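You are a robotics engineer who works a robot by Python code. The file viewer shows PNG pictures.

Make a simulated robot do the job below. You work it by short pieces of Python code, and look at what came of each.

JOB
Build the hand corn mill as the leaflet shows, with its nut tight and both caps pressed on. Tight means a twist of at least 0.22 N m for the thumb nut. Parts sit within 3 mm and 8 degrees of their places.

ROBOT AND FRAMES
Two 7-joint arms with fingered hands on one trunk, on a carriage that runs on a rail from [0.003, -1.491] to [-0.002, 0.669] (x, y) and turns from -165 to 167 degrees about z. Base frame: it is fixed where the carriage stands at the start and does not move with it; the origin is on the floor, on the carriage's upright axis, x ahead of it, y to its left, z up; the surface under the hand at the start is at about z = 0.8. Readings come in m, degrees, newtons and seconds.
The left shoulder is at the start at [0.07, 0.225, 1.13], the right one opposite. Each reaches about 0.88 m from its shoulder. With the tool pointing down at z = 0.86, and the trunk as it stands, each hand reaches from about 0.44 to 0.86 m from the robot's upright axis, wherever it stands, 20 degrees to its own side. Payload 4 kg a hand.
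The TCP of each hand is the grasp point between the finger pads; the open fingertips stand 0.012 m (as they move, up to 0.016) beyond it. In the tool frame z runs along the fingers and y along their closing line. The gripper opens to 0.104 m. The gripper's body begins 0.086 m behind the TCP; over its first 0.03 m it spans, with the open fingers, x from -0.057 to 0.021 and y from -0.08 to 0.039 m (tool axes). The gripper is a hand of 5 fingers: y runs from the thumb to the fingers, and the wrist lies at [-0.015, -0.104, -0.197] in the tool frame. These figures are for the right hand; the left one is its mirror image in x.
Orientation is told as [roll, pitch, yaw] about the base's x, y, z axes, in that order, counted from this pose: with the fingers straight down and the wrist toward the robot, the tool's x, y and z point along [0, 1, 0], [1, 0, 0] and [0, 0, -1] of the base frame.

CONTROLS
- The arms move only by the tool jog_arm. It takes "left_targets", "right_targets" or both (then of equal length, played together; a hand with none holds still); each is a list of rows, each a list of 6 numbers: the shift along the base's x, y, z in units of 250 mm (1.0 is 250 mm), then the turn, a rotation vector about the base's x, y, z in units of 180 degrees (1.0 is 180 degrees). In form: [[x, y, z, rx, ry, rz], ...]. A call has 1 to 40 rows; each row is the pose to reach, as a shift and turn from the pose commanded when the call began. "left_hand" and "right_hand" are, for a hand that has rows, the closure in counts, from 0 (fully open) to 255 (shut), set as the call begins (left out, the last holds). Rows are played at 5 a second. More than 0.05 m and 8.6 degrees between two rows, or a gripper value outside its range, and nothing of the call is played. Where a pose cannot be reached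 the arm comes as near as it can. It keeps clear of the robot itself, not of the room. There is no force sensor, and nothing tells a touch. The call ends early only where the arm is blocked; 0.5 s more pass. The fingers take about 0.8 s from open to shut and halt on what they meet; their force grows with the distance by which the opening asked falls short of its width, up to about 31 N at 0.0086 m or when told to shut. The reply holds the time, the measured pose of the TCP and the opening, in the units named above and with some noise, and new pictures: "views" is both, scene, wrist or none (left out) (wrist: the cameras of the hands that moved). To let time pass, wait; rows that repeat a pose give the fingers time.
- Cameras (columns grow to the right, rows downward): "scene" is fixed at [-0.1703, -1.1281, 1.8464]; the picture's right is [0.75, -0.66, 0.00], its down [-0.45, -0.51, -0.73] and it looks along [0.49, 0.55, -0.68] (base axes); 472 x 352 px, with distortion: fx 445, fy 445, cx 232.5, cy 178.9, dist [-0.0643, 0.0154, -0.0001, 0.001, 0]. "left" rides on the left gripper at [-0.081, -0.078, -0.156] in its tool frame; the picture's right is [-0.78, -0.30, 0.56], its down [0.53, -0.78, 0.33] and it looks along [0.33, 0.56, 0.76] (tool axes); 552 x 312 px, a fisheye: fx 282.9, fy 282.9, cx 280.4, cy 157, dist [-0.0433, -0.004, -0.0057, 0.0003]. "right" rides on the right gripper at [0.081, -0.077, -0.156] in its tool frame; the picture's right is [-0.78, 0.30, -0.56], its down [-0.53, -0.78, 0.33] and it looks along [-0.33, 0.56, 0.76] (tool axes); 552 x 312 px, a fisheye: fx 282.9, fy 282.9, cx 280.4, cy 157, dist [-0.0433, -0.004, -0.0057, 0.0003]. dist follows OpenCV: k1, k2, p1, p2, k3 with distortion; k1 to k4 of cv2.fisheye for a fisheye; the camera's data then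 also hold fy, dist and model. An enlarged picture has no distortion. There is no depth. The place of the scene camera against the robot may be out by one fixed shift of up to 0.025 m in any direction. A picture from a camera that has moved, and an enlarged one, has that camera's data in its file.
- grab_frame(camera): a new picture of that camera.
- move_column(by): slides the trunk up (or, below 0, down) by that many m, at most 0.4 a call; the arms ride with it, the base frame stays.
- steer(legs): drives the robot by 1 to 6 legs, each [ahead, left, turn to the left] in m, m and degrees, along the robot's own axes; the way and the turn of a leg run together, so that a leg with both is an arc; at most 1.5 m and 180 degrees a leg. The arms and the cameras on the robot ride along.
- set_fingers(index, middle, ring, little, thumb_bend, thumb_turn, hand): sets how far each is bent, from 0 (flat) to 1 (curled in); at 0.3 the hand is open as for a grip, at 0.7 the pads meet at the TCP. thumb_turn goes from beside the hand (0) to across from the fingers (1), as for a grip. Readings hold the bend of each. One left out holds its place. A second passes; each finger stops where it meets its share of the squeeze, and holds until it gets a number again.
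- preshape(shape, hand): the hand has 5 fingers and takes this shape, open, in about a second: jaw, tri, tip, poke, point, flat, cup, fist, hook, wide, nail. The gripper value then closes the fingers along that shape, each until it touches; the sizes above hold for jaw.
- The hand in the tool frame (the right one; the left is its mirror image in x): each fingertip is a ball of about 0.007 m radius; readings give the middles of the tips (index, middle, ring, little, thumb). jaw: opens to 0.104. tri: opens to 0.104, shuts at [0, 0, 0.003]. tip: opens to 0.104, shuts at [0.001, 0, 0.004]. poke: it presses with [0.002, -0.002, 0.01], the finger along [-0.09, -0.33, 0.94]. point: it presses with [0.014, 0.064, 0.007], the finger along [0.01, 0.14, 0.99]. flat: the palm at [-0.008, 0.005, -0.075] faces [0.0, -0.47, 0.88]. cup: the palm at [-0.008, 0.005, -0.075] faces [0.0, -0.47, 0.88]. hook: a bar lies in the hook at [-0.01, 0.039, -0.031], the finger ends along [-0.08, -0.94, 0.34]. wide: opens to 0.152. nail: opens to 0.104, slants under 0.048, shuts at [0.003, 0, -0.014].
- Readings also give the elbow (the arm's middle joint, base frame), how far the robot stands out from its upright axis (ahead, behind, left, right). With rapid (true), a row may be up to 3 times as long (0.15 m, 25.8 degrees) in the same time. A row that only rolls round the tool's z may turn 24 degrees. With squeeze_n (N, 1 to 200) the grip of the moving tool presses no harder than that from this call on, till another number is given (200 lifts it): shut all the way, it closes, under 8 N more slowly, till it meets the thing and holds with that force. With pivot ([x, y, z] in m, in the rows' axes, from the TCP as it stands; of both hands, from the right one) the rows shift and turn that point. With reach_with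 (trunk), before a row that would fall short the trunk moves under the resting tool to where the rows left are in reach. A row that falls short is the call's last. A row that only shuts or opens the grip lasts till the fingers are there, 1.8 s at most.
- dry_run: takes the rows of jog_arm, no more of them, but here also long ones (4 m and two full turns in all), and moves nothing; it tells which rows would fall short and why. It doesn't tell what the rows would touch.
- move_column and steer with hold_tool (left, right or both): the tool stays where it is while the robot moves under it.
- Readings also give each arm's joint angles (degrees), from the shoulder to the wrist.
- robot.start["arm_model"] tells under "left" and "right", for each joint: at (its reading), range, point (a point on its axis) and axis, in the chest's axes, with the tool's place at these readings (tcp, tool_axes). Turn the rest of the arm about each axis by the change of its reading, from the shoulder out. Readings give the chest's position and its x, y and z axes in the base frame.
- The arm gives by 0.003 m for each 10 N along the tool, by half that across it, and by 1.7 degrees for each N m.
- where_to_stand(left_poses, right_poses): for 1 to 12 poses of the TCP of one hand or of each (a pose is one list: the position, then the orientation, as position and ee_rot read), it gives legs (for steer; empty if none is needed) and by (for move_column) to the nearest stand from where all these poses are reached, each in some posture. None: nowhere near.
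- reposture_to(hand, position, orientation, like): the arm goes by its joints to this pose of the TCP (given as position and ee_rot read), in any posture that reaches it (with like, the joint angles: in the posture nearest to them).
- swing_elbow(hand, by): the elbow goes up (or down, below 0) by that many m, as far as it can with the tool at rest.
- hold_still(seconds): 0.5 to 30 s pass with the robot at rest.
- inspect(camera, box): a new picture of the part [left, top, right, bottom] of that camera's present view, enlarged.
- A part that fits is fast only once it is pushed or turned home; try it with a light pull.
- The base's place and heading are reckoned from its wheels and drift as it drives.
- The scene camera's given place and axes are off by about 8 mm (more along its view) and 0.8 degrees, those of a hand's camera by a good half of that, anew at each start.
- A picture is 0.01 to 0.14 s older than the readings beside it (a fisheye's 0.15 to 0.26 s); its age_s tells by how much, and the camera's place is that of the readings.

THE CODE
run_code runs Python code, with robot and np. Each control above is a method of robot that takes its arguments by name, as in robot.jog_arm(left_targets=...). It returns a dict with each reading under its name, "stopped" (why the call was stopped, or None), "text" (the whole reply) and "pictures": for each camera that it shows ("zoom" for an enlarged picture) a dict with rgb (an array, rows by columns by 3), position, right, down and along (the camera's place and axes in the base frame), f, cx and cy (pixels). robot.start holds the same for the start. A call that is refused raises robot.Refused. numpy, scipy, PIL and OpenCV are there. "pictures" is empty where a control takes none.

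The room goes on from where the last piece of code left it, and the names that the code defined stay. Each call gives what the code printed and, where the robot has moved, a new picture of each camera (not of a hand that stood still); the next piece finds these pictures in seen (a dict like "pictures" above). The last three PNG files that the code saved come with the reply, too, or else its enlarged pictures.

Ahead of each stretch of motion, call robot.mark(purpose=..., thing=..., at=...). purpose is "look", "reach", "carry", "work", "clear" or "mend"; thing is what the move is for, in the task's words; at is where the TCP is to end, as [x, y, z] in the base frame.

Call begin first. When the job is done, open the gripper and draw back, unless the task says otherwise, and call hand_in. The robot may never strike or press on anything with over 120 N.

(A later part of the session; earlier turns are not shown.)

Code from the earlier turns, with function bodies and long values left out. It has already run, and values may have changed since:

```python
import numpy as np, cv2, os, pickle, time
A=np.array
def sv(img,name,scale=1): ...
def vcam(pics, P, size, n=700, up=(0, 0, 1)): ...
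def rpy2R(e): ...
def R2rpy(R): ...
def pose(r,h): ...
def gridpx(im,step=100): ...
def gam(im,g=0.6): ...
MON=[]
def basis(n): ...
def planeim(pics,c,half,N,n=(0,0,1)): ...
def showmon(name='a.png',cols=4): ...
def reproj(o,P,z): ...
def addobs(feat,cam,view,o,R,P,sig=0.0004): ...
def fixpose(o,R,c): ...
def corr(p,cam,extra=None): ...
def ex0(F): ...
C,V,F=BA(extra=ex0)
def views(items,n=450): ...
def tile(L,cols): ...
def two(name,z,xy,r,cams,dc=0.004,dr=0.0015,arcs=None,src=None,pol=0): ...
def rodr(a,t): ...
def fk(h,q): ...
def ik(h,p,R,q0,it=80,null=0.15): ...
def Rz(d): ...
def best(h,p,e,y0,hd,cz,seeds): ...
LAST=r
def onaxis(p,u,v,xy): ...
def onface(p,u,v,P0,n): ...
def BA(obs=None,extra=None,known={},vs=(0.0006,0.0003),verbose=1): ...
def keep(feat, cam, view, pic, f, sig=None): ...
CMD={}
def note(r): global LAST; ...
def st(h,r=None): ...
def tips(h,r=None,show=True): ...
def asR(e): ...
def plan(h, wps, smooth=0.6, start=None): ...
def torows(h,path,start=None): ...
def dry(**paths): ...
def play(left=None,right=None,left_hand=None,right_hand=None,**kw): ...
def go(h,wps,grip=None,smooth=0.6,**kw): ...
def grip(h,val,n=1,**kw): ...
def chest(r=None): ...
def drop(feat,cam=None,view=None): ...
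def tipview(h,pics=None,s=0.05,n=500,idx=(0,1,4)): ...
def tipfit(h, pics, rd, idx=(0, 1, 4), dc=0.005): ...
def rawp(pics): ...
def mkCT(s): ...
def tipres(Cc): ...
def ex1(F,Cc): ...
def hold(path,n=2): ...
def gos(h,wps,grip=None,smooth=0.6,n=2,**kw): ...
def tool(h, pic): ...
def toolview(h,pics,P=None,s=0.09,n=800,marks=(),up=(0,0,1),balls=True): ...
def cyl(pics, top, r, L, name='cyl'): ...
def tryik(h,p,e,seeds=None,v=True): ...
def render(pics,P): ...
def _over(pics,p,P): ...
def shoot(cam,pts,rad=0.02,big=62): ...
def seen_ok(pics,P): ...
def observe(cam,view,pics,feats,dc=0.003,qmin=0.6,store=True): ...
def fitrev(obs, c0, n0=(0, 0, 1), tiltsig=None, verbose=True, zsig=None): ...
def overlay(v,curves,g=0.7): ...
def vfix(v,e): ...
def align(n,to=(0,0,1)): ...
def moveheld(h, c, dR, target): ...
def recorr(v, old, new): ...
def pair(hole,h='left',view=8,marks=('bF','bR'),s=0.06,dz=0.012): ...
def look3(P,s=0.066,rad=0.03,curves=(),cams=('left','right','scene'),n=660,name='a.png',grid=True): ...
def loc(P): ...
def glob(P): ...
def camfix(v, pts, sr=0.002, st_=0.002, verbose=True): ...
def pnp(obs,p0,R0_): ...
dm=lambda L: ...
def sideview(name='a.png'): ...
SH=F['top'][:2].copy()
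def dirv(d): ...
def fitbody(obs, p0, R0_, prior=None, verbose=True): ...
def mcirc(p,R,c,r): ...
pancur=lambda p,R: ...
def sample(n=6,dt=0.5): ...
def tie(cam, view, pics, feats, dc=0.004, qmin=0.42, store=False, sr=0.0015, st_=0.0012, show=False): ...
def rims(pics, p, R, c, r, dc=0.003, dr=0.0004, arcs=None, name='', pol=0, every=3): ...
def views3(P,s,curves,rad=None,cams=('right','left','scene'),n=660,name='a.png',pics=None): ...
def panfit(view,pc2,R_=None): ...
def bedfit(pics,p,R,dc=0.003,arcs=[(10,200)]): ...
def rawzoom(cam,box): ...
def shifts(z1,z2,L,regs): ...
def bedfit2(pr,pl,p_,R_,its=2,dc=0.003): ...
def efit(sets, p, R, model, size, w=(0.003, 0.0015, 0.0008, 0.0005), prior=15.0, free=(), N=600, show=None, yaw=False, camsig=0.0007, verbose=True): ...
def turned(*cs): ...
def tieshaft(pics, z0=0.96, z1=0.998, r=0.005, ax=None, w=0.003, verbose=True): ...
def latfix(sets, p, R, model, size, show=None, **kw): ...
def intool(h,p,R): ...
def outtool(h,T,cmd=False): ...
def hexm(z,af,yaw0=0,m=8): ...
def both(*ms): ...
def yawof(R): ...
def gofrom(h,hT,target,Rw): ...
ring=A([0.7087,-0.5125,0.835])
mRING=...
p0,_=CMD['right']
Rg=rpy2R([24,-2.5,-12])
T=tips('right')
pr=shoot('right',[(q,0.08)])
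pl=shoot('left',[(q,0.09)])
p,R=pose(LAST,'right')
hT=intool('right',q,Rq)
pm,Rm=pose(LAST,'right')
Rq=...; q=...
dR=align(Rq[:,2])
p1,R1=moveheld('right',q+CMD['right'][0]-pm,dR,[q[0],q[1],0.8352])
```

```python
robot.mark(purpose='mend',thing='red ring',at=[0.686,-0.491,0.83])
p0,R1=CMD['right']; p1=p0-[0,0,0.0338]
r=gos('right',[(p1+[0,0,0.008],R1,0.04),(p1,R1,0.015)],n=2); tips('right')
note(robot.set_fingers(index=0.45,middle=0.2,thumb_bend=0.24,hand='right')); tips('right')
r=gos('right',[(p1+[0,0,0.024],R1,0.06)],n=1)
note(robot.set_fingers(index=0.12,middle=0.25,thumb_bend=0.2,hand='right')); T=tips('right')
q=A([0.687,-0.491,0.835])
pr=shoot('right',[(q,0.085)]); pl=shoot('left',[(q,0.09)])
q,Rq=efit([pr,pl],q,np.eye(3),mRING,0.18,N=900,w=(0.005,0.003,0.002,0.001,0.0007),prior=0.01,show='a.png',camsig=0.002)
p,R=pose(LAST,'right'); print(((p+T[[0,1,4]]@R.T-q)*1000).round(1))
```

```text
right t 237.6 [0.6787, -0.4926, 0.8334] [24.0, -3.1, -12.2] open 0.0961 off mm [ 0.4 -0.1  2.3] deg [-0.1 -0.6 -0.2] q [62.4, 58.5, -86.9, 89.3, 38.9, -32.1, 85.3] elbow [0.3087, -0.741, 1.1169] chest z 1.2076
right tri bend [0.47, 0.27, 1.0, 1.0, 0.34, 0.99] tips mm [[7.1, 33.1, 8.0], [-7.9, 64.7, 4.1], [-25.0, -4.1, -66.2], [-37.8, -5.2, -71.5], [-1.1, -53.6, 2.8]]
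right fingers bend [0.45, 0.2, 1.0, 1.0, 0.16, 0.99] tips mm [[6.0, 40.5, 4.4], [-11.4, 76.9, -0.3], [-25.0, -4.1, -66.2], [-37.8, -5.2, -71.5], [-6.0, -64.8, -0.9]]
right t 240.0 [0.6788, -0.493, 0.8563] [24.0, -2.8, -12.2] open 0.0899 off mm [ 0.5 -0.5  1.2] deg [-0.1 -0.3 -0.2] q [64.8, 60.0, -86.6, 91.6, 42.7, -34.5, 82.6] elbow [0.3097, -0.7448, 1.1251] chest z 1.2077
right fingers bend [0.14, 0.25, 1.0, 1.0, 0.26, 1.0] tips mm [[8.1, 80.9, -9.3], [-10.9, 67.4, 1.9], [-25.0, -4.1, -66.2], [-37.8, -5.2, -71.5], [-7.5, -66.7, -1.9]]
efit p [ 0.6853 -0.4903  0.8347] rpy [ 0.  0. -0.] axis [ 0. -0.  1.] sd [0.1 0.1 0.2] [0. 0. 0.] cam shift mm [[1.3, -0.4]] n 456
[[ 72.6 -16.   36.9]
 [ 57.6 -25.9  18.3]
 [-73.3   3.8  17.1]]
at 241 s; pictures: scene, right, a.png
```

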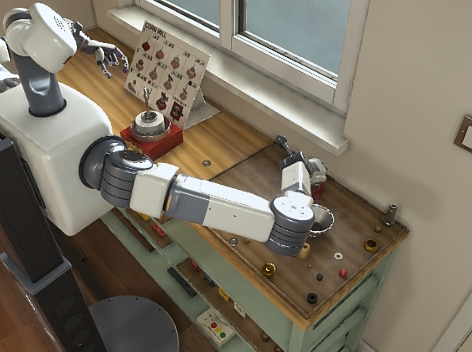

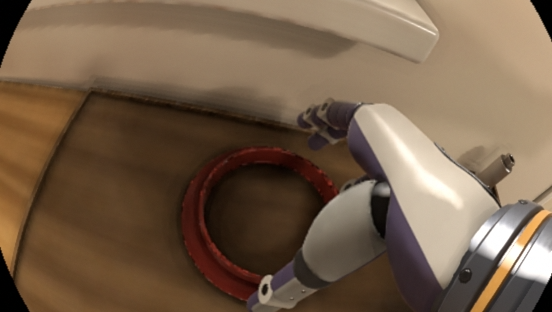

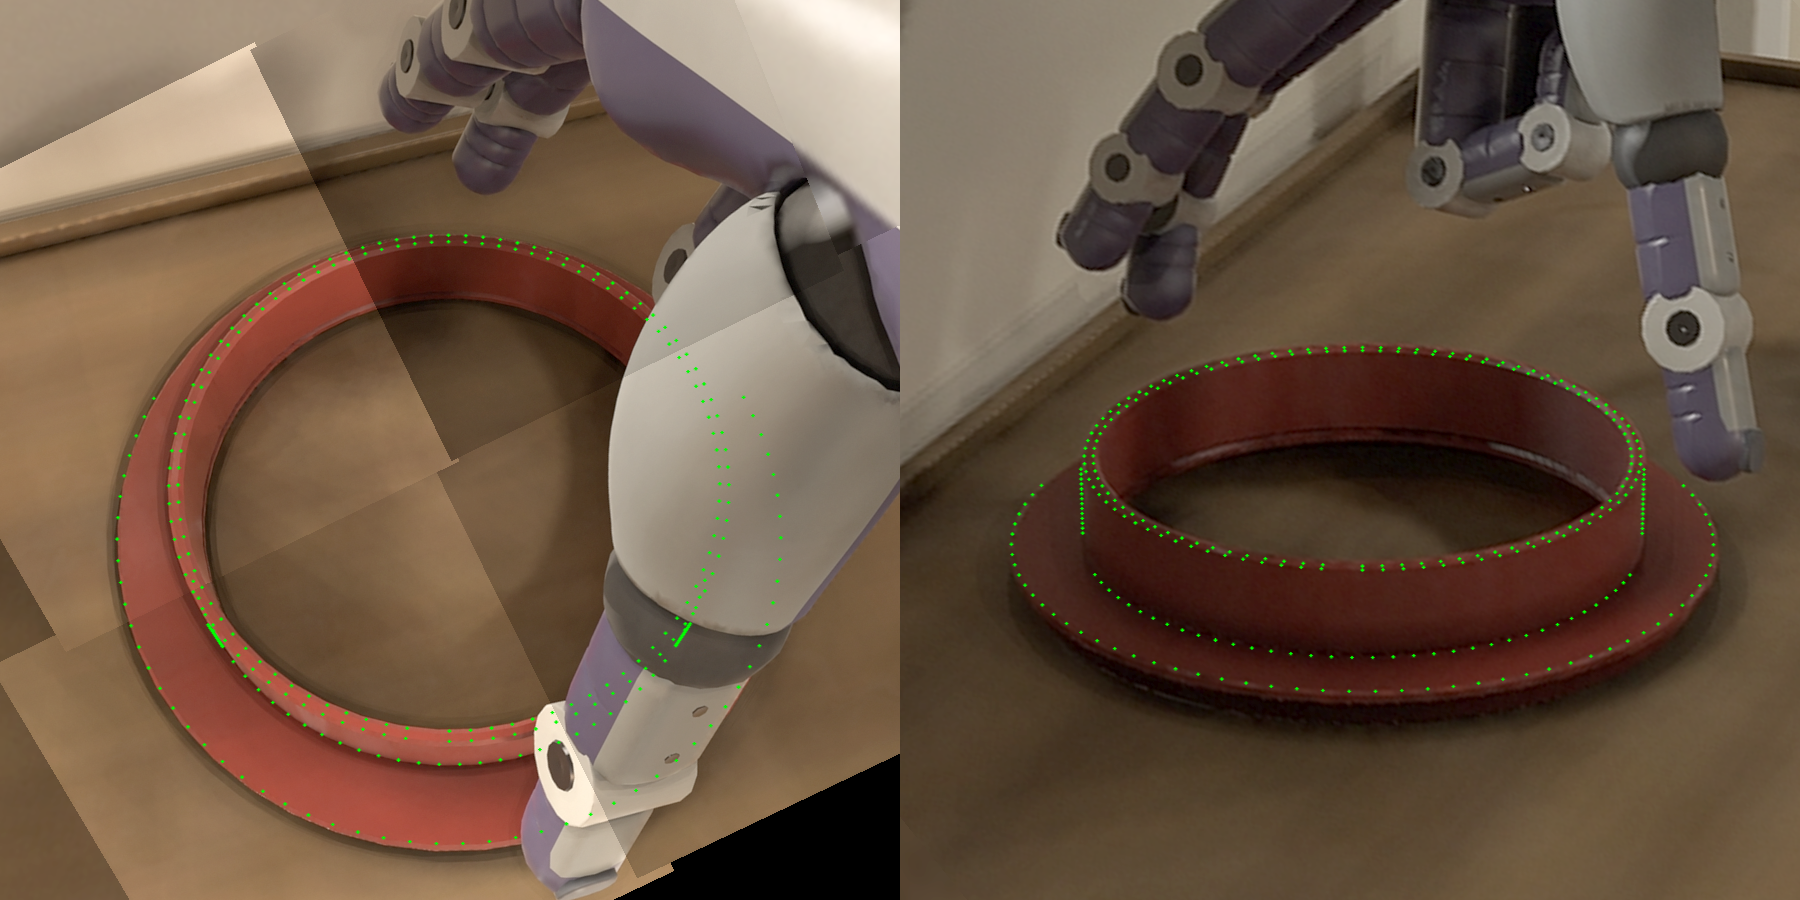

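```python
ring=q.copy(); pm,Rm=pose(LAST,'right'); dofs=CMD['right'][0]-pm
Tc=A([[-9.5,62,3],[-3.5,-61.5,1]])/1000
Rg=rpy2R([27,-1.8,-12]); pg=ring+[0,0,-0.0098]-Rg@Tc.mean(0)
print(pg,((pg+Tc@Rg.T-ring)*1000).round(1),((pg+T[[0,1,4]]@Rg.T-ring)*1000).round(1))
p1=pg+dofs*A([1,1,0.5])
r=gos('right',[(p1+[0,0,0.02],Rg,0.04),(p1,Rg,0.03)],n=2,squeeze_n=14); tips('right')
note(robot.set_fingers(middle=0.55,thumb_bend=0.55,hand='right')); tips('right')
note(robot.hold_still(seconds=0.8)); T=tips('right'); st('right')
pr=shoot('right',[(ring,0.08)]); pl=shoot('left',[(ring,0.09)])
q,Rq=efit([pr,pl],ring,np.eye(3),mRING,0.18,N=900,w=(0.003,0.002,0.001,0.0007),show='a.png',camsig=0.002)
p,R=pose(LAST,'right'); print(((p+T[[0,1,4]]@R.T-q)*1000).round(1))
```

```text
[ 0.686  -0.4854  0.8296] [[ 60.  -15.  -10.1]
 [-60.   15.   -9.5]] [[ 80.   -8.9   9.4]
 [ 64.9 -17.8  -9.6]
 [-66.1  11.3  -8.9]]
right t 243.5 [0.6844, -0.4855, 0.8283] [27.1, -1.7, -12.2] open 0.1364 off mm [-1.2 -0.6 -0.8] deg [ 0.1  0.1 -0.2] q [62.6, 57.3, -87.6, 86.6, 42.2, -28.7, 84.5] elbow [0.315, -0.7356, 1.1162] chest z 1.208
right fingers bend [0.12, 0.24, 1.0, 1.0, 0.25, 1.0] tips mm [[10.7, 83.0, -11.9], [-11.9, 68.8, 2.8], [-25.0, -4.1, -66.2], [-37.8, -5.2, -71.5], [-7.5, -66.7, -1.9]]
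right fingers bend [0.12, 0.23, 1.0, 1.0, 0.34, 0.97] tips mm [[10.7, 83.0, -11.9], [-11.5, 72.4, 0.6], [-25.0, -4.1, -66.2], [-37.8, -5.2, -71.5], [1.1, -49.9, 4.1]]
right fingers bend [0.12, 0.21, 1.0, 1.0, 0.33, 0.96] tips mm [[10.7, 83.0, -11.9], [-11.9, 75.3, 0.3], [-25.0, -4.1, -66.2], [-37.8, -5.2, -71.5], [4.8, -45.1, 5.5]]
right t 245.7 [0.6846, -0.4846, 0.8298] [27.0, -1.6, -12.3] open 0.1138 off mm [-1.   0.3  0.7] deg [ 0.   0.2 -0.3] q [62.7, 57.2, -87.8, 86.6, 42.7, -28.7, 84.2] elbow [0.3134, -0.736, 1.1148] chest z 1.208
efit p [ 0.6858 -0.4916  0.8342] rpy [-0.  0.  0.] axis [0.001 0.    1.   ] sd [0.1 0.1 0.2] [0.1 0.1 0.1] cam shift mm [[0.1, 0.4]] n 250
[[ 80.3  -6.5  13.4]
 [ 70.3 -19.2  -7.9]
 [-43.7  23.3  -8.3]]
at 246 s; pictures: scene, right, a.png
```

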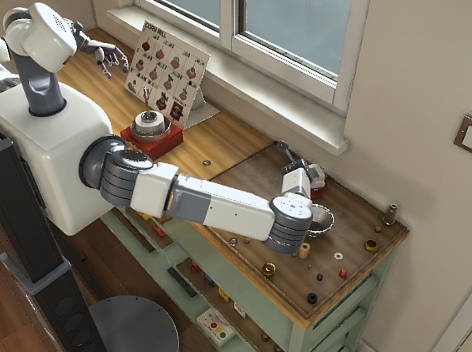

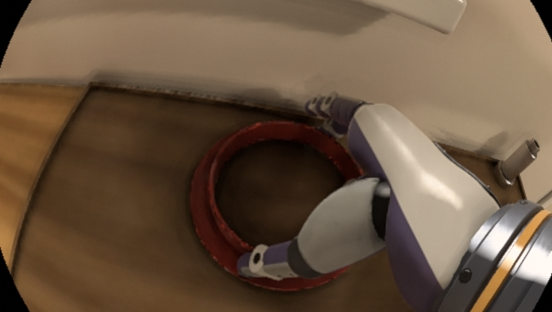

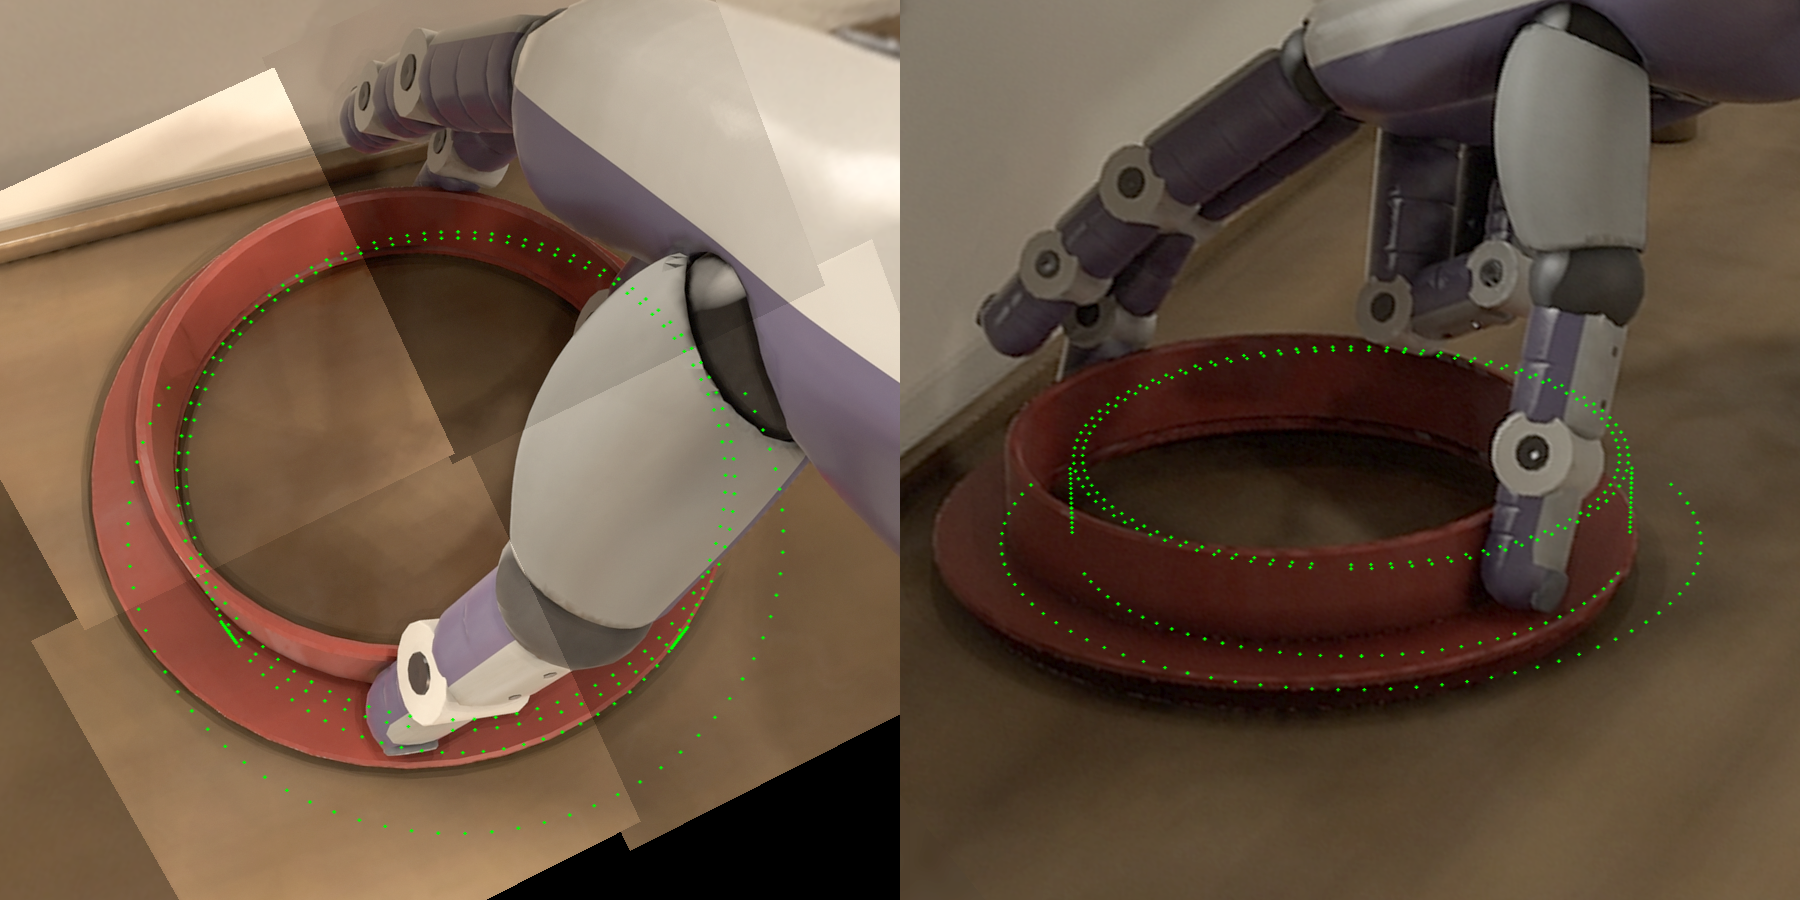

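```python
note(robot.set_fingers(thumb_bend=0.29,hand='right')); tips('right')
play(right=[CMD['right']],squeeze_n=200)
note(robot.set_fingers(middle=0.40,hand='right')); tips('right')
note(robot.hold_still(seconds=0.6)); T=tips('right'); st('right')
p,R=pose(LAST,'right'); q=p+R@T[[1,4]].mean(0); q[2]=0.8345
pr=shoot('right',[(q,0.08)]); pl=shoot('left',[(q,0.09)])
q,Rq=efit([pr,pl],q,np.eye(3),mRING,0.18,N=900,w=(0.005,0.003,0.002,0.001,0.0007),show='a.png',camsig=0.002,prior=2.)
print(((p+T[[0,1,4]]@R.T-q)*1000).round(1))
```

```text
right fingers bend [0.12, 0.21, 1.0, 1.0, 0.36, 0.96] tips mm [[10.7, 83.0, -11.9], [-12.6, 75.2, -1.4], [-25.0, -4.1, -66.2], [-37.8, -5.2, -71.5], [4.0, -51.1, 3.1]]
right t 246.9 [0.6848, -0.4846, 0.83] [27.0, -1.6, -12.3] open 0.1193 off mm [-0.8  0.3  0.9] deg [ 0.   0.2 -0.3] q [62.7, 57.2, -87.8, 86.5, 42.7, -28.7, 84.2] elbow [0.3134, -0.736, 1.1148] chest z 1.208
right fingers bend [0.12, 0.23, 1.0, 1.0, 0.33, 0.95] tips mm [[10.7, 83.0, -11.9], [-12.4, 72.0, 1.3], [-25.0, -4.1, -66.2], [-37.8, -5.2, -71.5], [5.4, -47.2, 4.8]]
right fingers bend [0.12, 0.23, 1.0, 1.0, 0.33, 0.95] tips mm [[10.7, 83.0, -11.9], [-12.4, 72.0, 1.3], [-25.0, -4.1, -66.2], [-37.8, -5.2, -71.5], [5.4, -45.0, 5.3]]
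right t 248.8 [0.6847, -0.4848, 0.8303] [27.0, -1.8, -12.1] open 0.1145 off mm [-0.9  0.1  1.2] deg [-0.  -0.  -0.1] q [62.6, 57.3, -87.7, 86.6, 42.4, -28.7, 84.4] elbow [0.3134, -0.736, 1.1148] chest z 1.208
efit p [ 0.6973 -0.4854  0.8373] rpy [-0.3 -0.4  0. ] axis [-0.006  0.006  1.   ] sd [0.1 0.1 0.1] [0.1 0.1 0.1] cam shift mm [[1.0, 1.3]] n 418
[[ 68.9 -12.6  11. ]
 [ 55.8 -24.7 -11.5]
 [-55.   17.1 -10.7]]
at 249 s; pictures: scene, a.png
```

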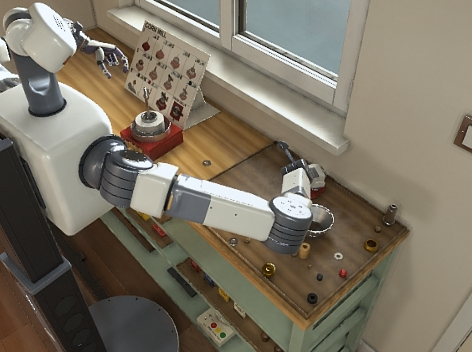

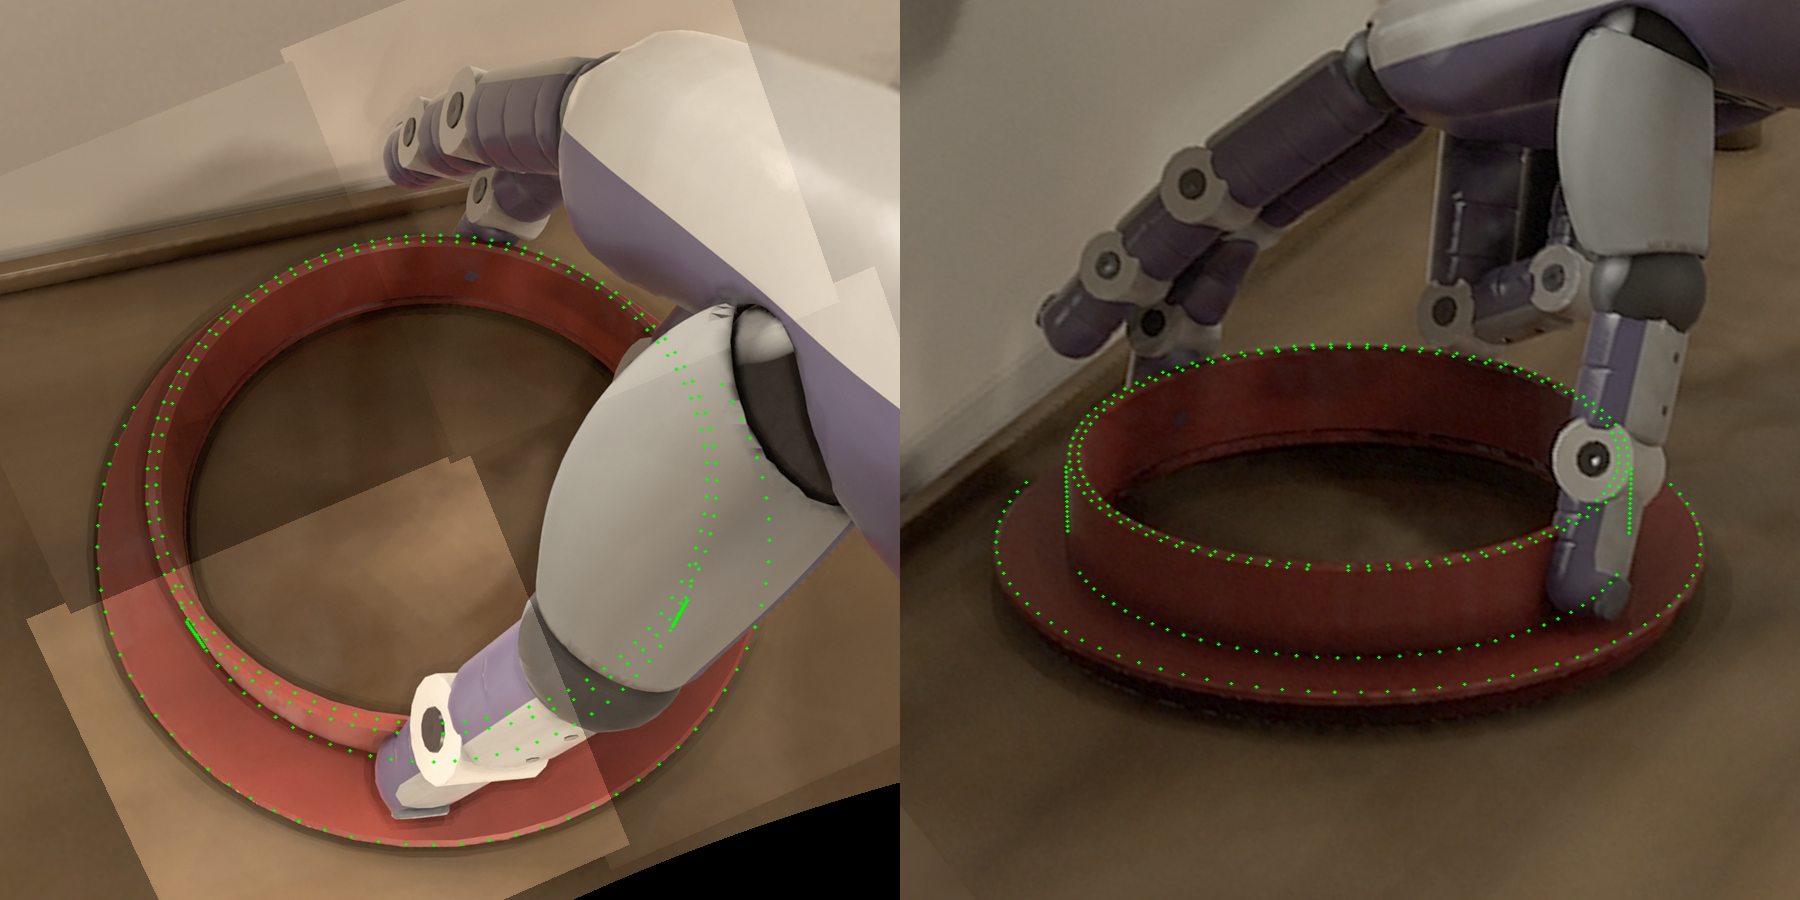

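```python
robot.mark(purpose='carry',thing='red ring',at=[SH[0]-0.013,SH[1],0.905])
hT=intool('right',q,Rq); p1,Rg=CMD['right']; print(hT[0])
r=gos('right',[(p1+[0,0,0.012],Rg,0.03),(p1+[-0.03,0.02,0.035],Rg,0.08)],n=4); T=tips('right')
q,Rq=outtool('right',hT)
pr=shoot('right',[(q,0.08)]); pl=shoot('left',[(q,0.09)])
q,Rq=efit([pr,pl],q,Rq,mRING,0.18,N=900,w=(0.006,0.004,0.003,0.002,0.001,0.0007),show='a.png',camsig=0.001)
p,R=pose(LAST,'right'); print(((p+T[[0,1,4]]@R.T-q)@Rq*1000).round(1)); hT=intool('right',q,Rq); print(hT[0])
```

```text
[ 0.0048  0.0127 -0.005 ]
right t 251.2 [0.6553, -0.466, 0.863] [27.1, -1.6, -12.2] open 0.1144 off mm [-0.3 -1.1 -1.1] deg [ 0.1  0.2 -0.2] q [63.0, 61.1, -85.1, 97.7, 39.2, -36.2, 89.0] elbow [0.3008, -0.7514, 1.1272] chest z 1.208
right fingers bend [0.12, 0.23, 1.0, 1.0, 0.33, 0.95] tips mm [[10.7, 83.0, -11.9], [-12.4, 72.0, 1.3], [-25.0, -4.1, -66.2], [-37.8, -5.2, -71.5], [5.4, -45.0, 5.3]]
efit p [ 0.6671 -0.4663  0.8701] rpy [-1.   0.5 -0.1] axis [0.01  0.017 1.   ] sd [0.1 0.1 0.1] [0.1 0.1 0.1] cam shift mm [[0.9, -0.1]] n 442
[[ 69.6 -13.2  11.2]
 [ 56.7 -24.8 -11.7]
 [-54.1  17.  -10.8]]
[ 0.005   0.0118 -0.005 ]
at 251 s; pictures: scene, right, a.png
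```

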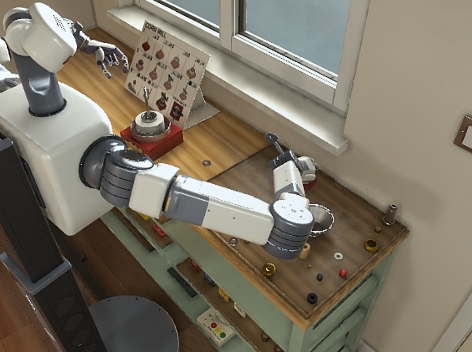

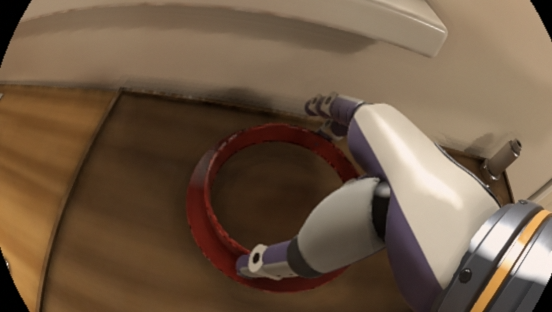

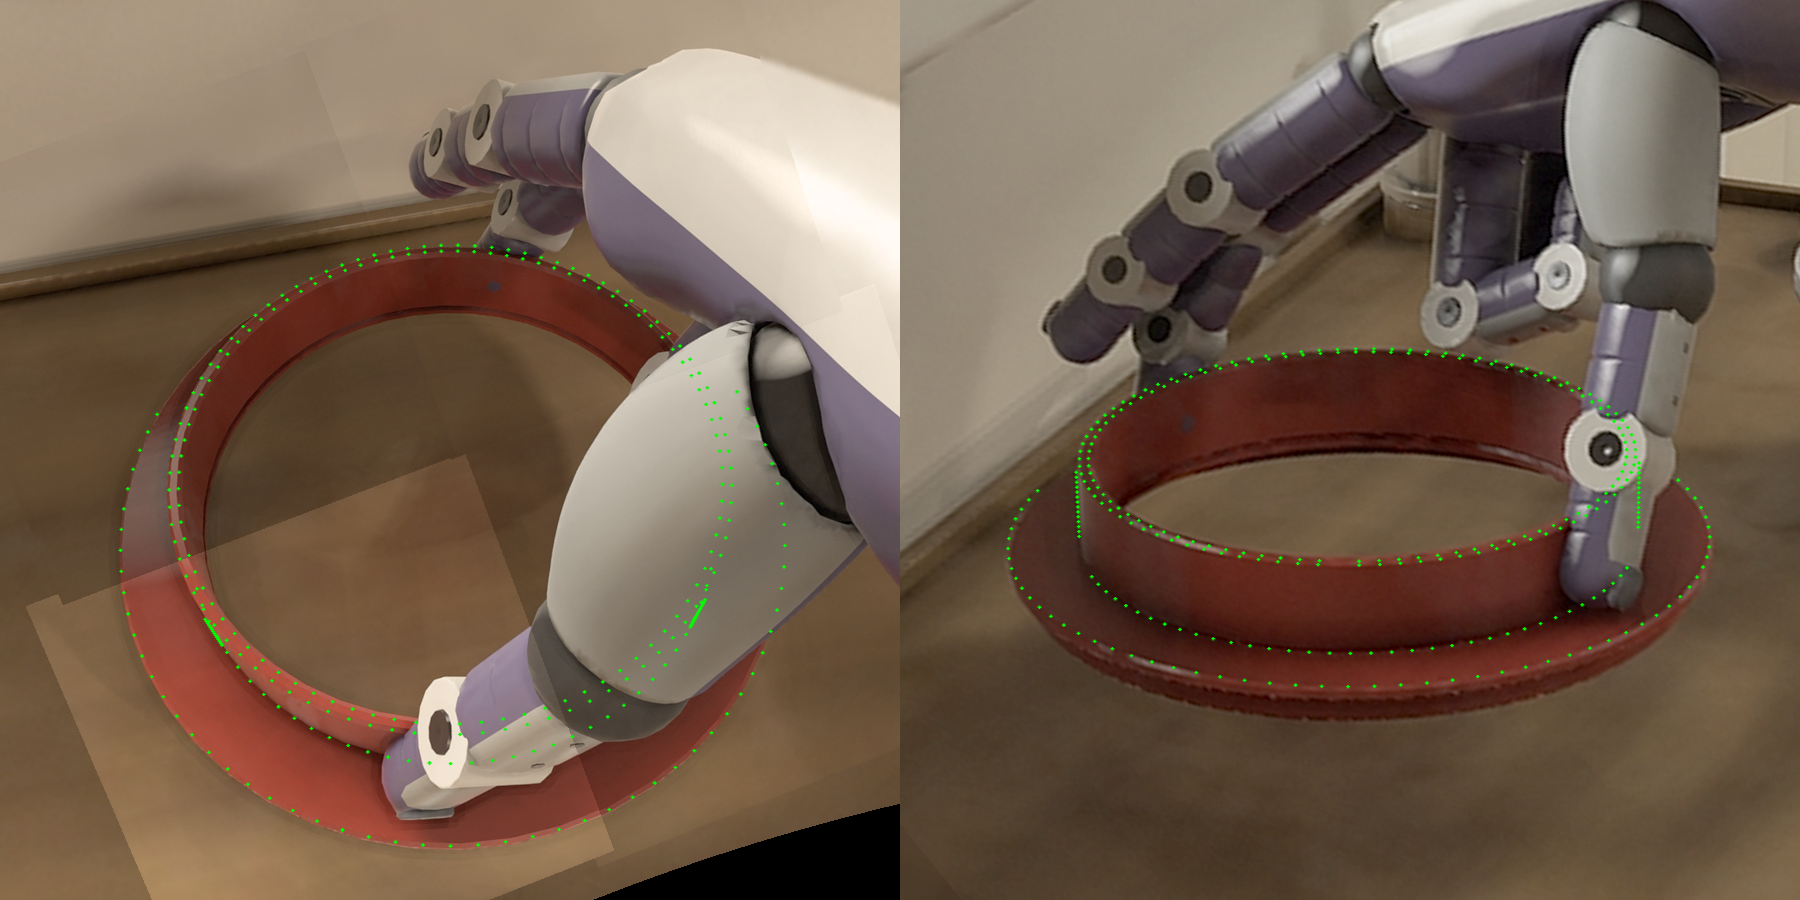

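```python
Rw=Rz(26)
pt,Rt=gofrom('right',hT,[SH[0],SH[1],1.082],Rw); print(pt,R2rpy(Rt))
path=hold(plan('right',[((0.60,-0.42,0.95),None,0.15),((0.50,-0.20,1.07),rpy2R([28,-2,5]),0.2),(pt+[0.005,-0.06,0.008],Rt,0.2),(pt+[0,0,0.006],Rt,0.15),(pt-[0,0,0.04],Rt,0.08),(pt-[0,0,0.133],Rt,0.1)],smooth=0.6),3)
print(min((p+R@hT[0])[2] for p,R in path if 0.04<np.linalg.norm((p+R@hT[0]-A([*SH[:2],0]))[:2])<0.085))
if dry(right=path+plan('right',[(pt-[0,0,0.175],Rt,0.2)],start=path[-1])):
    play(right=path); tips('right')
    q,Rq=outtool('right',hT)
    pr=shoot('right',[(q,0.08),(F['top'],0.012)]); pl=shoot('left',[(q,0.09),(F['top'],0.012),(A([*SH[:2],0.98]),0.025)])
    pl=tieshaft(pl,0.975,0.998); pr=tieshaft(pr,0.96,0.998); showmon('b.png')
    q,Rq=efit([pl,pr],q,Rq,mRING,0.18,N=900,w=(0.004,0.003,0.002,0.001,0.0007),show='a.png',camsig=0.001)
    xy=latfix([pl,pr],q,Rq,mRING,0.18,N=900,w=(0.002,0.001,0.0007))
```

```text
[0.4392 0.03   1.0748] [28.1893 -1.9271 13.8657]
1.088589441877135
dry right 36 every row is in reach
right t 257.5 [0.4397, 0.0306, 0.9412] [28.5, -1.9, 14.0] open 0.1143 off mm [ 0.5  0.6 -0.6] deg [0.3 0.1 0.1] q [75.3, -1.5, -94.0, 94.8, 31.7, -66.6, 110.5] elbow [0.4196, -0.4177, 1.1217] chest z 1.209
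right fingers bend [0.12, 0.23, 1.0, 1.0, 0.33, 0.95] tips mm [[10.7, 83.0, -11.9], [-12.4, 72.0, 1.3], [-25.0, -4.1, -66.2], [-37.8, -5.2, -71.5], [5.4, -45.0, 5.3]]
shaft seen -1.5 mm along [0.94 0.35 0.  ]
shaft seen -0.8 mm along [-0.27  0.96  0.  ]
efit p [0.4511 0.0363 0.947 ] rpy [-0.5  1.2 26.1] axis [0.015 0.017 1.   ] sd [0.  0.1 0.1] [0.1 0.1 0.1] cam shift mm [[0.5, -0.0]] n 459
efit p [0.451  0.0366 0.9474] rpy [-0.5  1.2 26.1] axis [0.014 0.017 1.   ] sd [0.1 0.1 0.2] [0.1 0.1 0.1] cam shift mm [] n 276
efit p [0.4514 0.0355 0.9464] rpy [ 0.4  0.6 26.1] axis [ 0.013 -0.002  1.   ] sd [0.1 0.1 0.1] [0.2 0.2 0.1] cam shift mm [] n 185
crossed [0.4514 0.0355] from shaft mm [1.5 0.8]
at 258 s; pictures: scene, right, b.png, a.png
```

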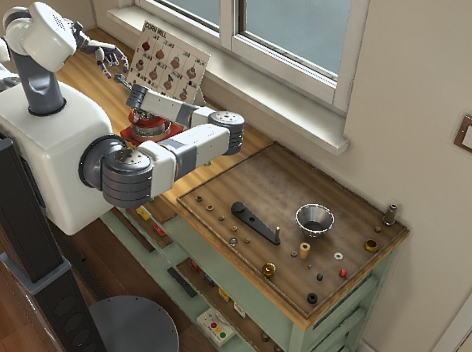

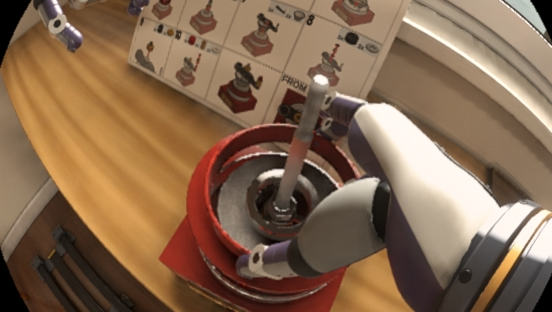

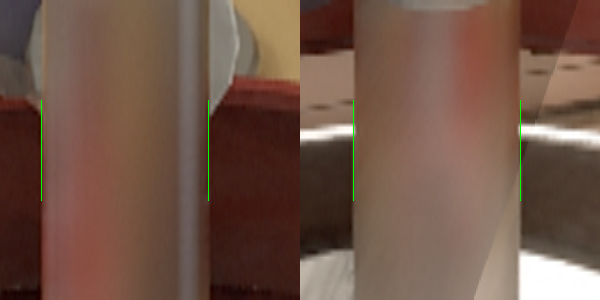

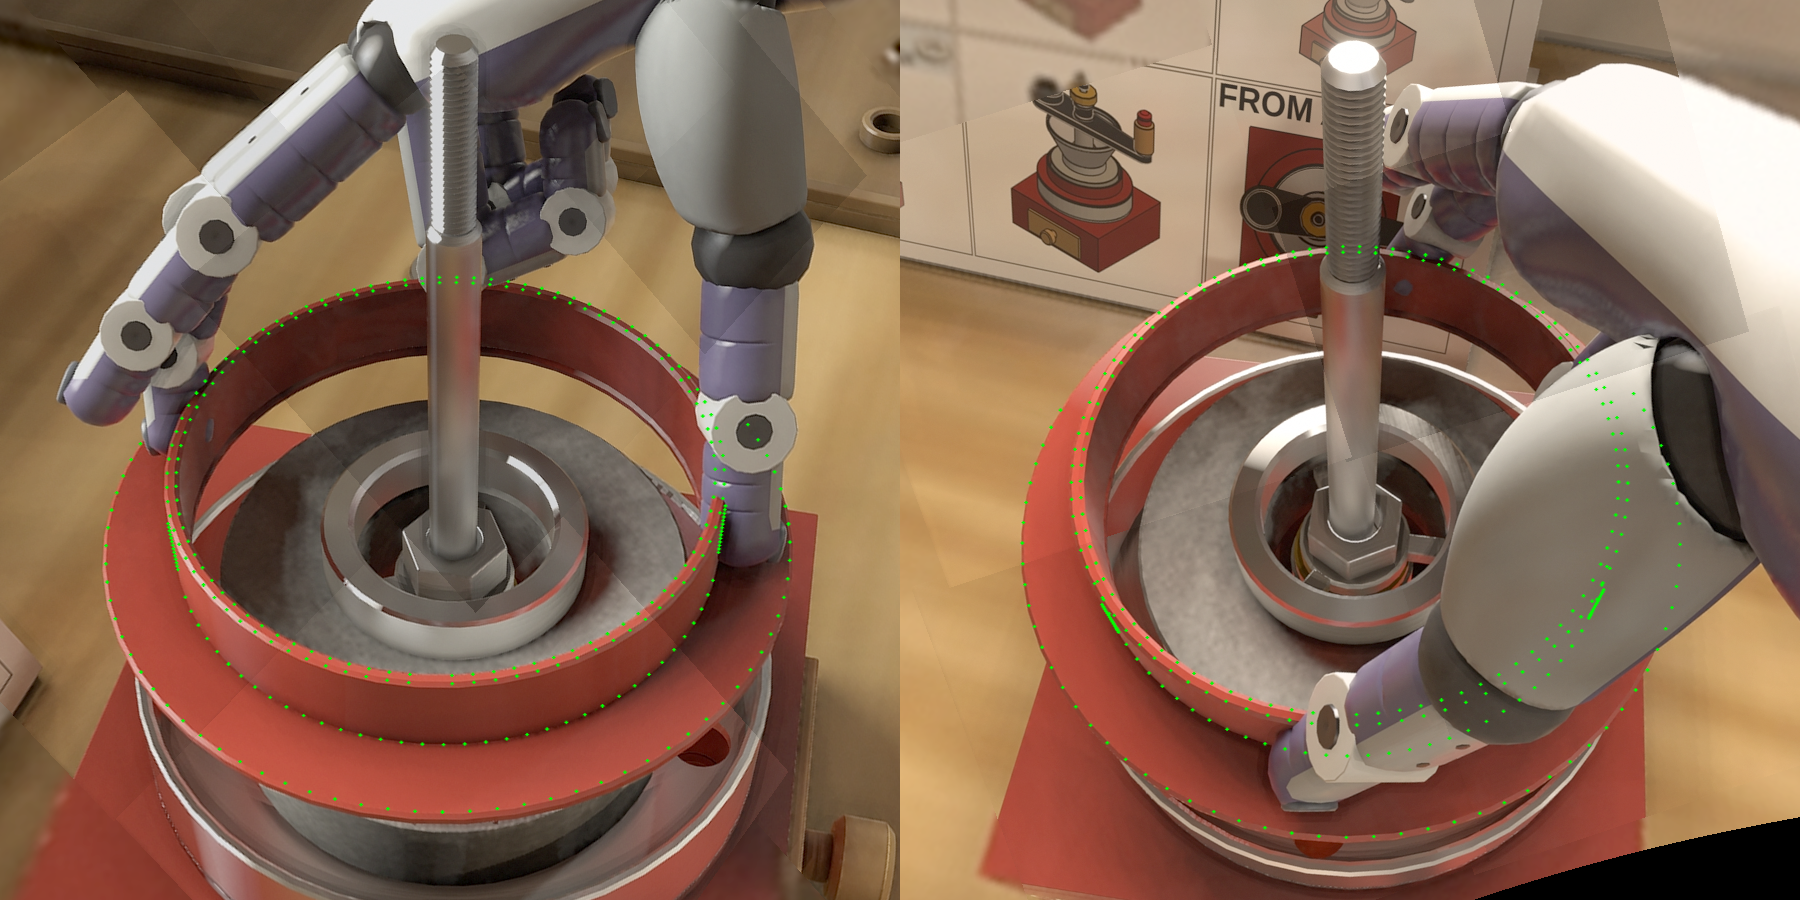

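```python
c1=A([0.4513,0.0357,0.9468]); dR=align(A([0.014,0.009,1.0])/np.linalg.norm([0.014,0.009,1.0]))
p1,R1=moveheld('right',c1,dR,[SH[0],SH[1],0.940])
r=gos('right',[(p1,R1,0.025),(p1-[0,0,0.021],R1,0.03),(p1-[0,0,0.0305],R1,0.012)],n=3); tips('right')
q=A([SH[0],SH[1],0.9095])
pr=shoot('right',[(q,0.08),(F['top'],0.012)]); pl=shoot('left',[(q,0.09),(F['top'],0.012),(F['cup1'],0.012),(F['cup2'],0.012)])
pl=tie('left',40,pl,['top','cup1','cup2']); pr=tieshaft(pr,0.94,0.998); MON.clear()
q,Rq=efit([pl,pr],q,Rz(26),mRING,0.18,N=900,w=(0.004,0.003,0.002,0.001,0.0007),show='a.png',camsig=0.001)
```

```text
right t 260.6 [0.4379, 0.0285, 0.9054] [28.7, -2.9, 14.0] open 0.1143 off mm [ 0.1 -0.6  1.1] deg [ 0.2 -0.   0.2] q [71.9, -1.4, -97.0, 93.2, 26.1, -64.1, 112.5] elbow [0.4153, -0.4155, 1.0996] chest z 1.209
right fingers bend [0.12, 0.23, 1.0, 1.0, 0.33, 0.95] tips mm [[10.7, 83.0, -11.9], [-12.4, 72.0, 1.3], [-25.0, -4.1, -66.2], [-37.8, -5.2, -71.5], [5.4, -45.0, 5.3]]
left 40 {'top': (-1.3, -0.4, 0.89), 'cup1': (-2.2, -1.0, 0.39), 'cup2': (1.2, -0.8, 0.37)}
camfix deg [ 0.01 -0.02 -0.01] mm [1.1 0.4 0.1] res [0.1]
shaft seen 0.35 mm along [-0.27  0.96  0.  ]
efit p [0.4504 0.0351 0.9098] rpy [ 0.9  0.7 26. ] axis [ 0.018 -0.009  1.   ] sd [0.1 0.1 0.2] [0.1 0.1 0.1] cam shift mm [[1.3, 1.2]] n 420
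at 261 s; pictures: scene, right, a.png
```

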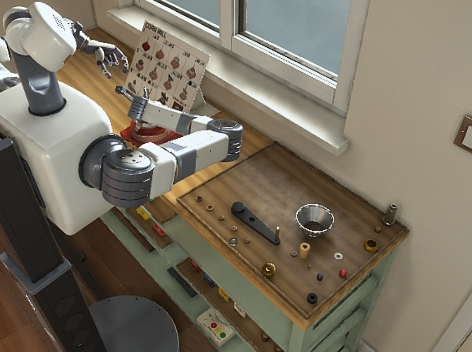

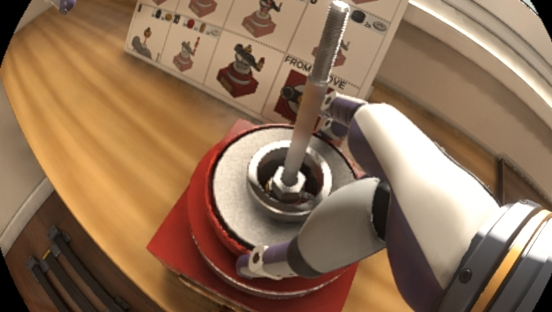

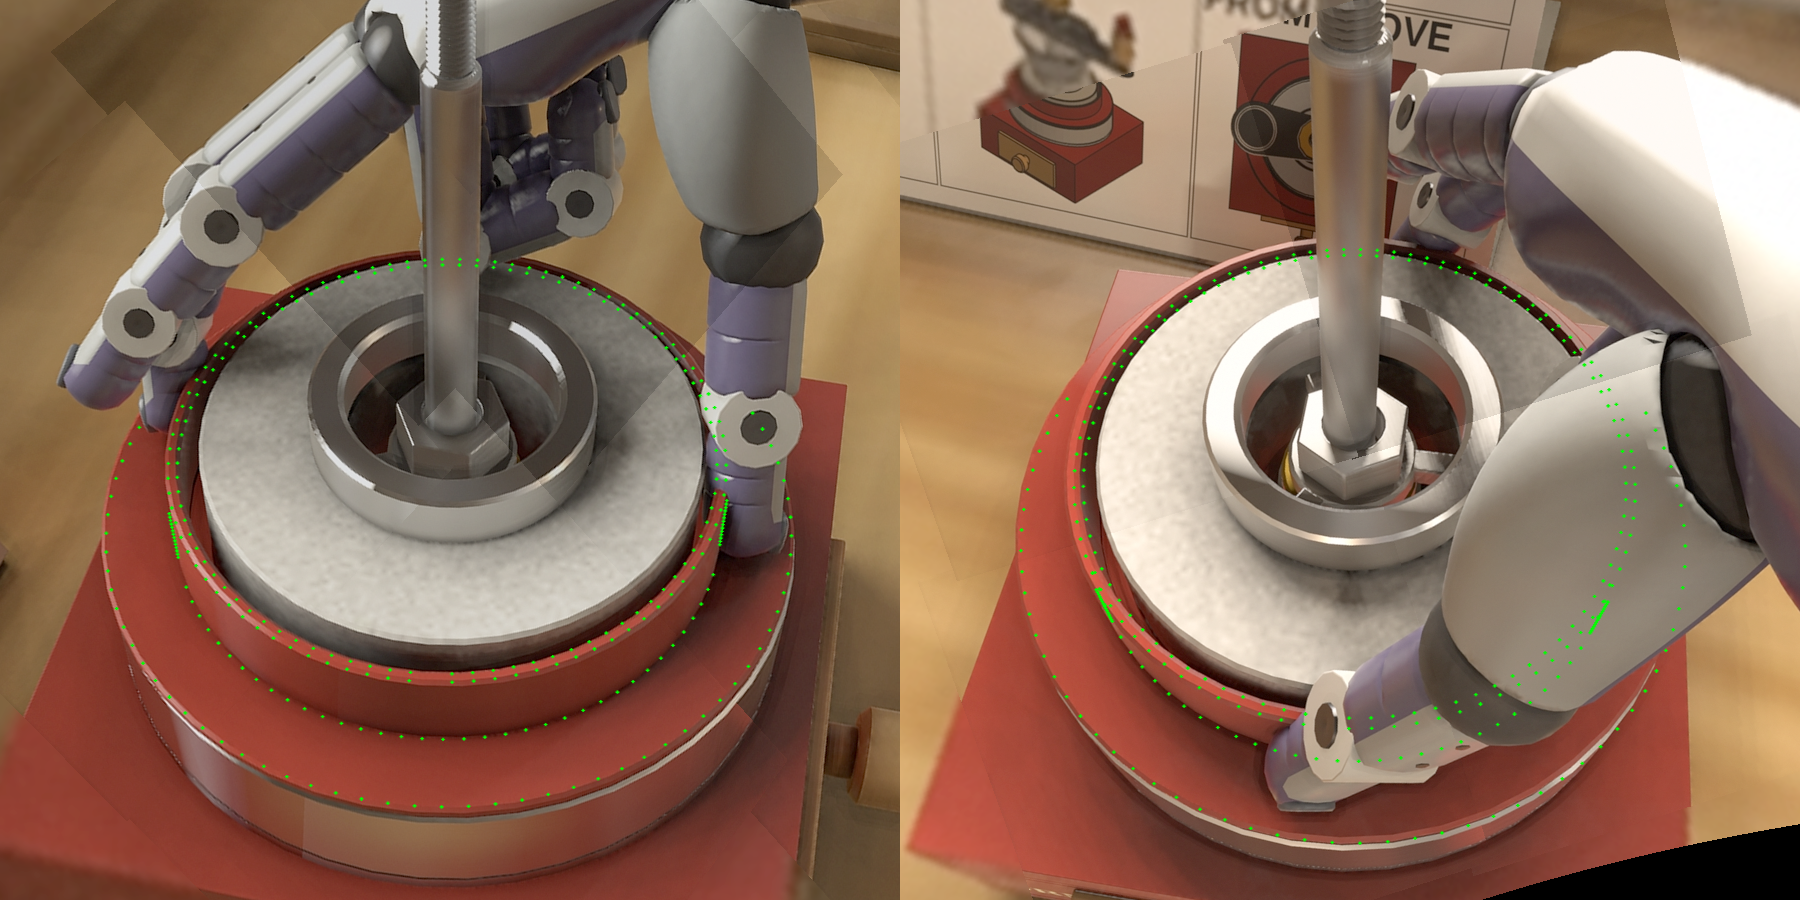

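```python
robot.mark(purpose='clear',thing='red ring',at=[0.46,-0.05,0.965])
note(robot.set_fingers(middle=0.15,thumb_bend=0.18,hand='right')); tips('right')
p0,R1=CMD['right']
slv=A([0.770,-0.767,0.889]); Rg=rpy2R([45,0,-75]); pg=A([slv[0],slv[1],0.863])-Rg@A([0,0,0.003]); ph=pg-0.06*Rg[:,2]+[-0.005,0,0]
pa=plan('right',[(p0+[0,0,0.03],None,0.08),(p0+[0.002,-0.008,0.052],None,0.1),(p0+[0.02,-0.07,0.06],None,0.15),((0.54,-0.25,0.98),(32,0,0),0.22),((0.64,-0.58,0.97),(42,0,-55),0.22),(ph,Rg,0.15)],smooth=0.6)
path=hold(pa,3); k=next(i for i,(p,R) in enumerate(path) if p[1]<-0.06); print(len(path),k,ph)
if dry(right=path+plan('right',[(pg,Rg,0.1)],start=path[-1])):
    play(right=path[:k+1])
    robot.mark(purpose='reach',thing='drive sleeve',at=pg.tolist())
    play(right=path[k+1:],right_hand=125); T=tips('right')
    q=A([SH[0],SH[1],0.9095])
    pl=shoot('left',[(q,0.09),(F['top'],0.012),(F['cup1'],0.012),(F['cup2'],0.012),(slv-[0,0,0.04],0.05)]); pl=tie('left',41,pl,['top','cup1','cup2'])
    q,Rq=efit([pl],q,np.eye(3),mRING,0.18,N=900,w=(0.002,0.0015,0.001,0.0007),show='a.png')
    pr=shoot('right',[(slv-[0,0,0.04],0.05)]); ps=shoot('scene',[(slv-[0,0,0.04],0.05)])
    sv(np.hstack([gridpx(gam(vcam(p,slv-[0,0,0.04],0.11,660)['rgb'],0.6)) for p in (pr,pl,ps)]),'b.png')
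```

```text
right fingers bend [0.12, 0.14, 1.0, 1.0, 0.27, 0.97] tips mm [[10.7, 83.0, -11.9], [-11.3, 84.9, -4.3], [-25.0, -4.1, -66.2], [-37.8, -5.2, -71.5], [-0.6, -68.3, -2.1]]
32 7 [ 0.722  -0.7785  0.9075]
dry right 39 every row is in reach
right t 263.8 [0.4778, -0.0863, 0.9692] [29.3, -2.2, 10.5] open 0.1381 off mm [0.6 3.6 1.3] deg [-0.1  0.  -0. ] q [78.2, 18.6, -92.1, 111.6, 33.9, -66.4, 110.1] elbow [0.4333, -0.5313, 1.1423] chest z 1.2091
right t 268.7 [0.7219, -0.7789, 0.9078] [44.9, 0.1, -75.0] open 0.0513 off mm [-0.1 -0.4  0.3] deg [0.1 0.1 0. ] q [65.0, 71.0, -86.9, 79.1, 23.5, -44.0, 145.3] elbow [0.2606, -0.7825, 1.1536] chest z 1.2091
right tri bend [0.5, 0.5, 0.95, 0.96, 0.52, 1.0] tips mm [[8.2, 32.9, 4.2], [-7.5, 33.5, 3.9], [-24.5, -6.5, -55.4], [-36.2, -8.2, -62.2], [0.8, -34.5, 3.0]]
left 41 {'top': (-1.4, -0.6, 0.88), 'cup1': (-2.0, -0.9, 0.6), 'cup2': (-2.0, -1.1, 0.59)}
camfix deg [ 0.03 -0.06 -0.02] mm [ 1.2  0.1 -0.2] res [0.  0.1 0.1]
efit p [0.4508 0.035  0.9098] rpy [0.9 0.8 0. ] axis [ 0.015 -0.015  1.   ] sd [0.1 0.1 0.2] [0.1 0.1 0.1] cam shift mm [] n 267
at 269 s; pictures: scene, right, a.png, b.png
```

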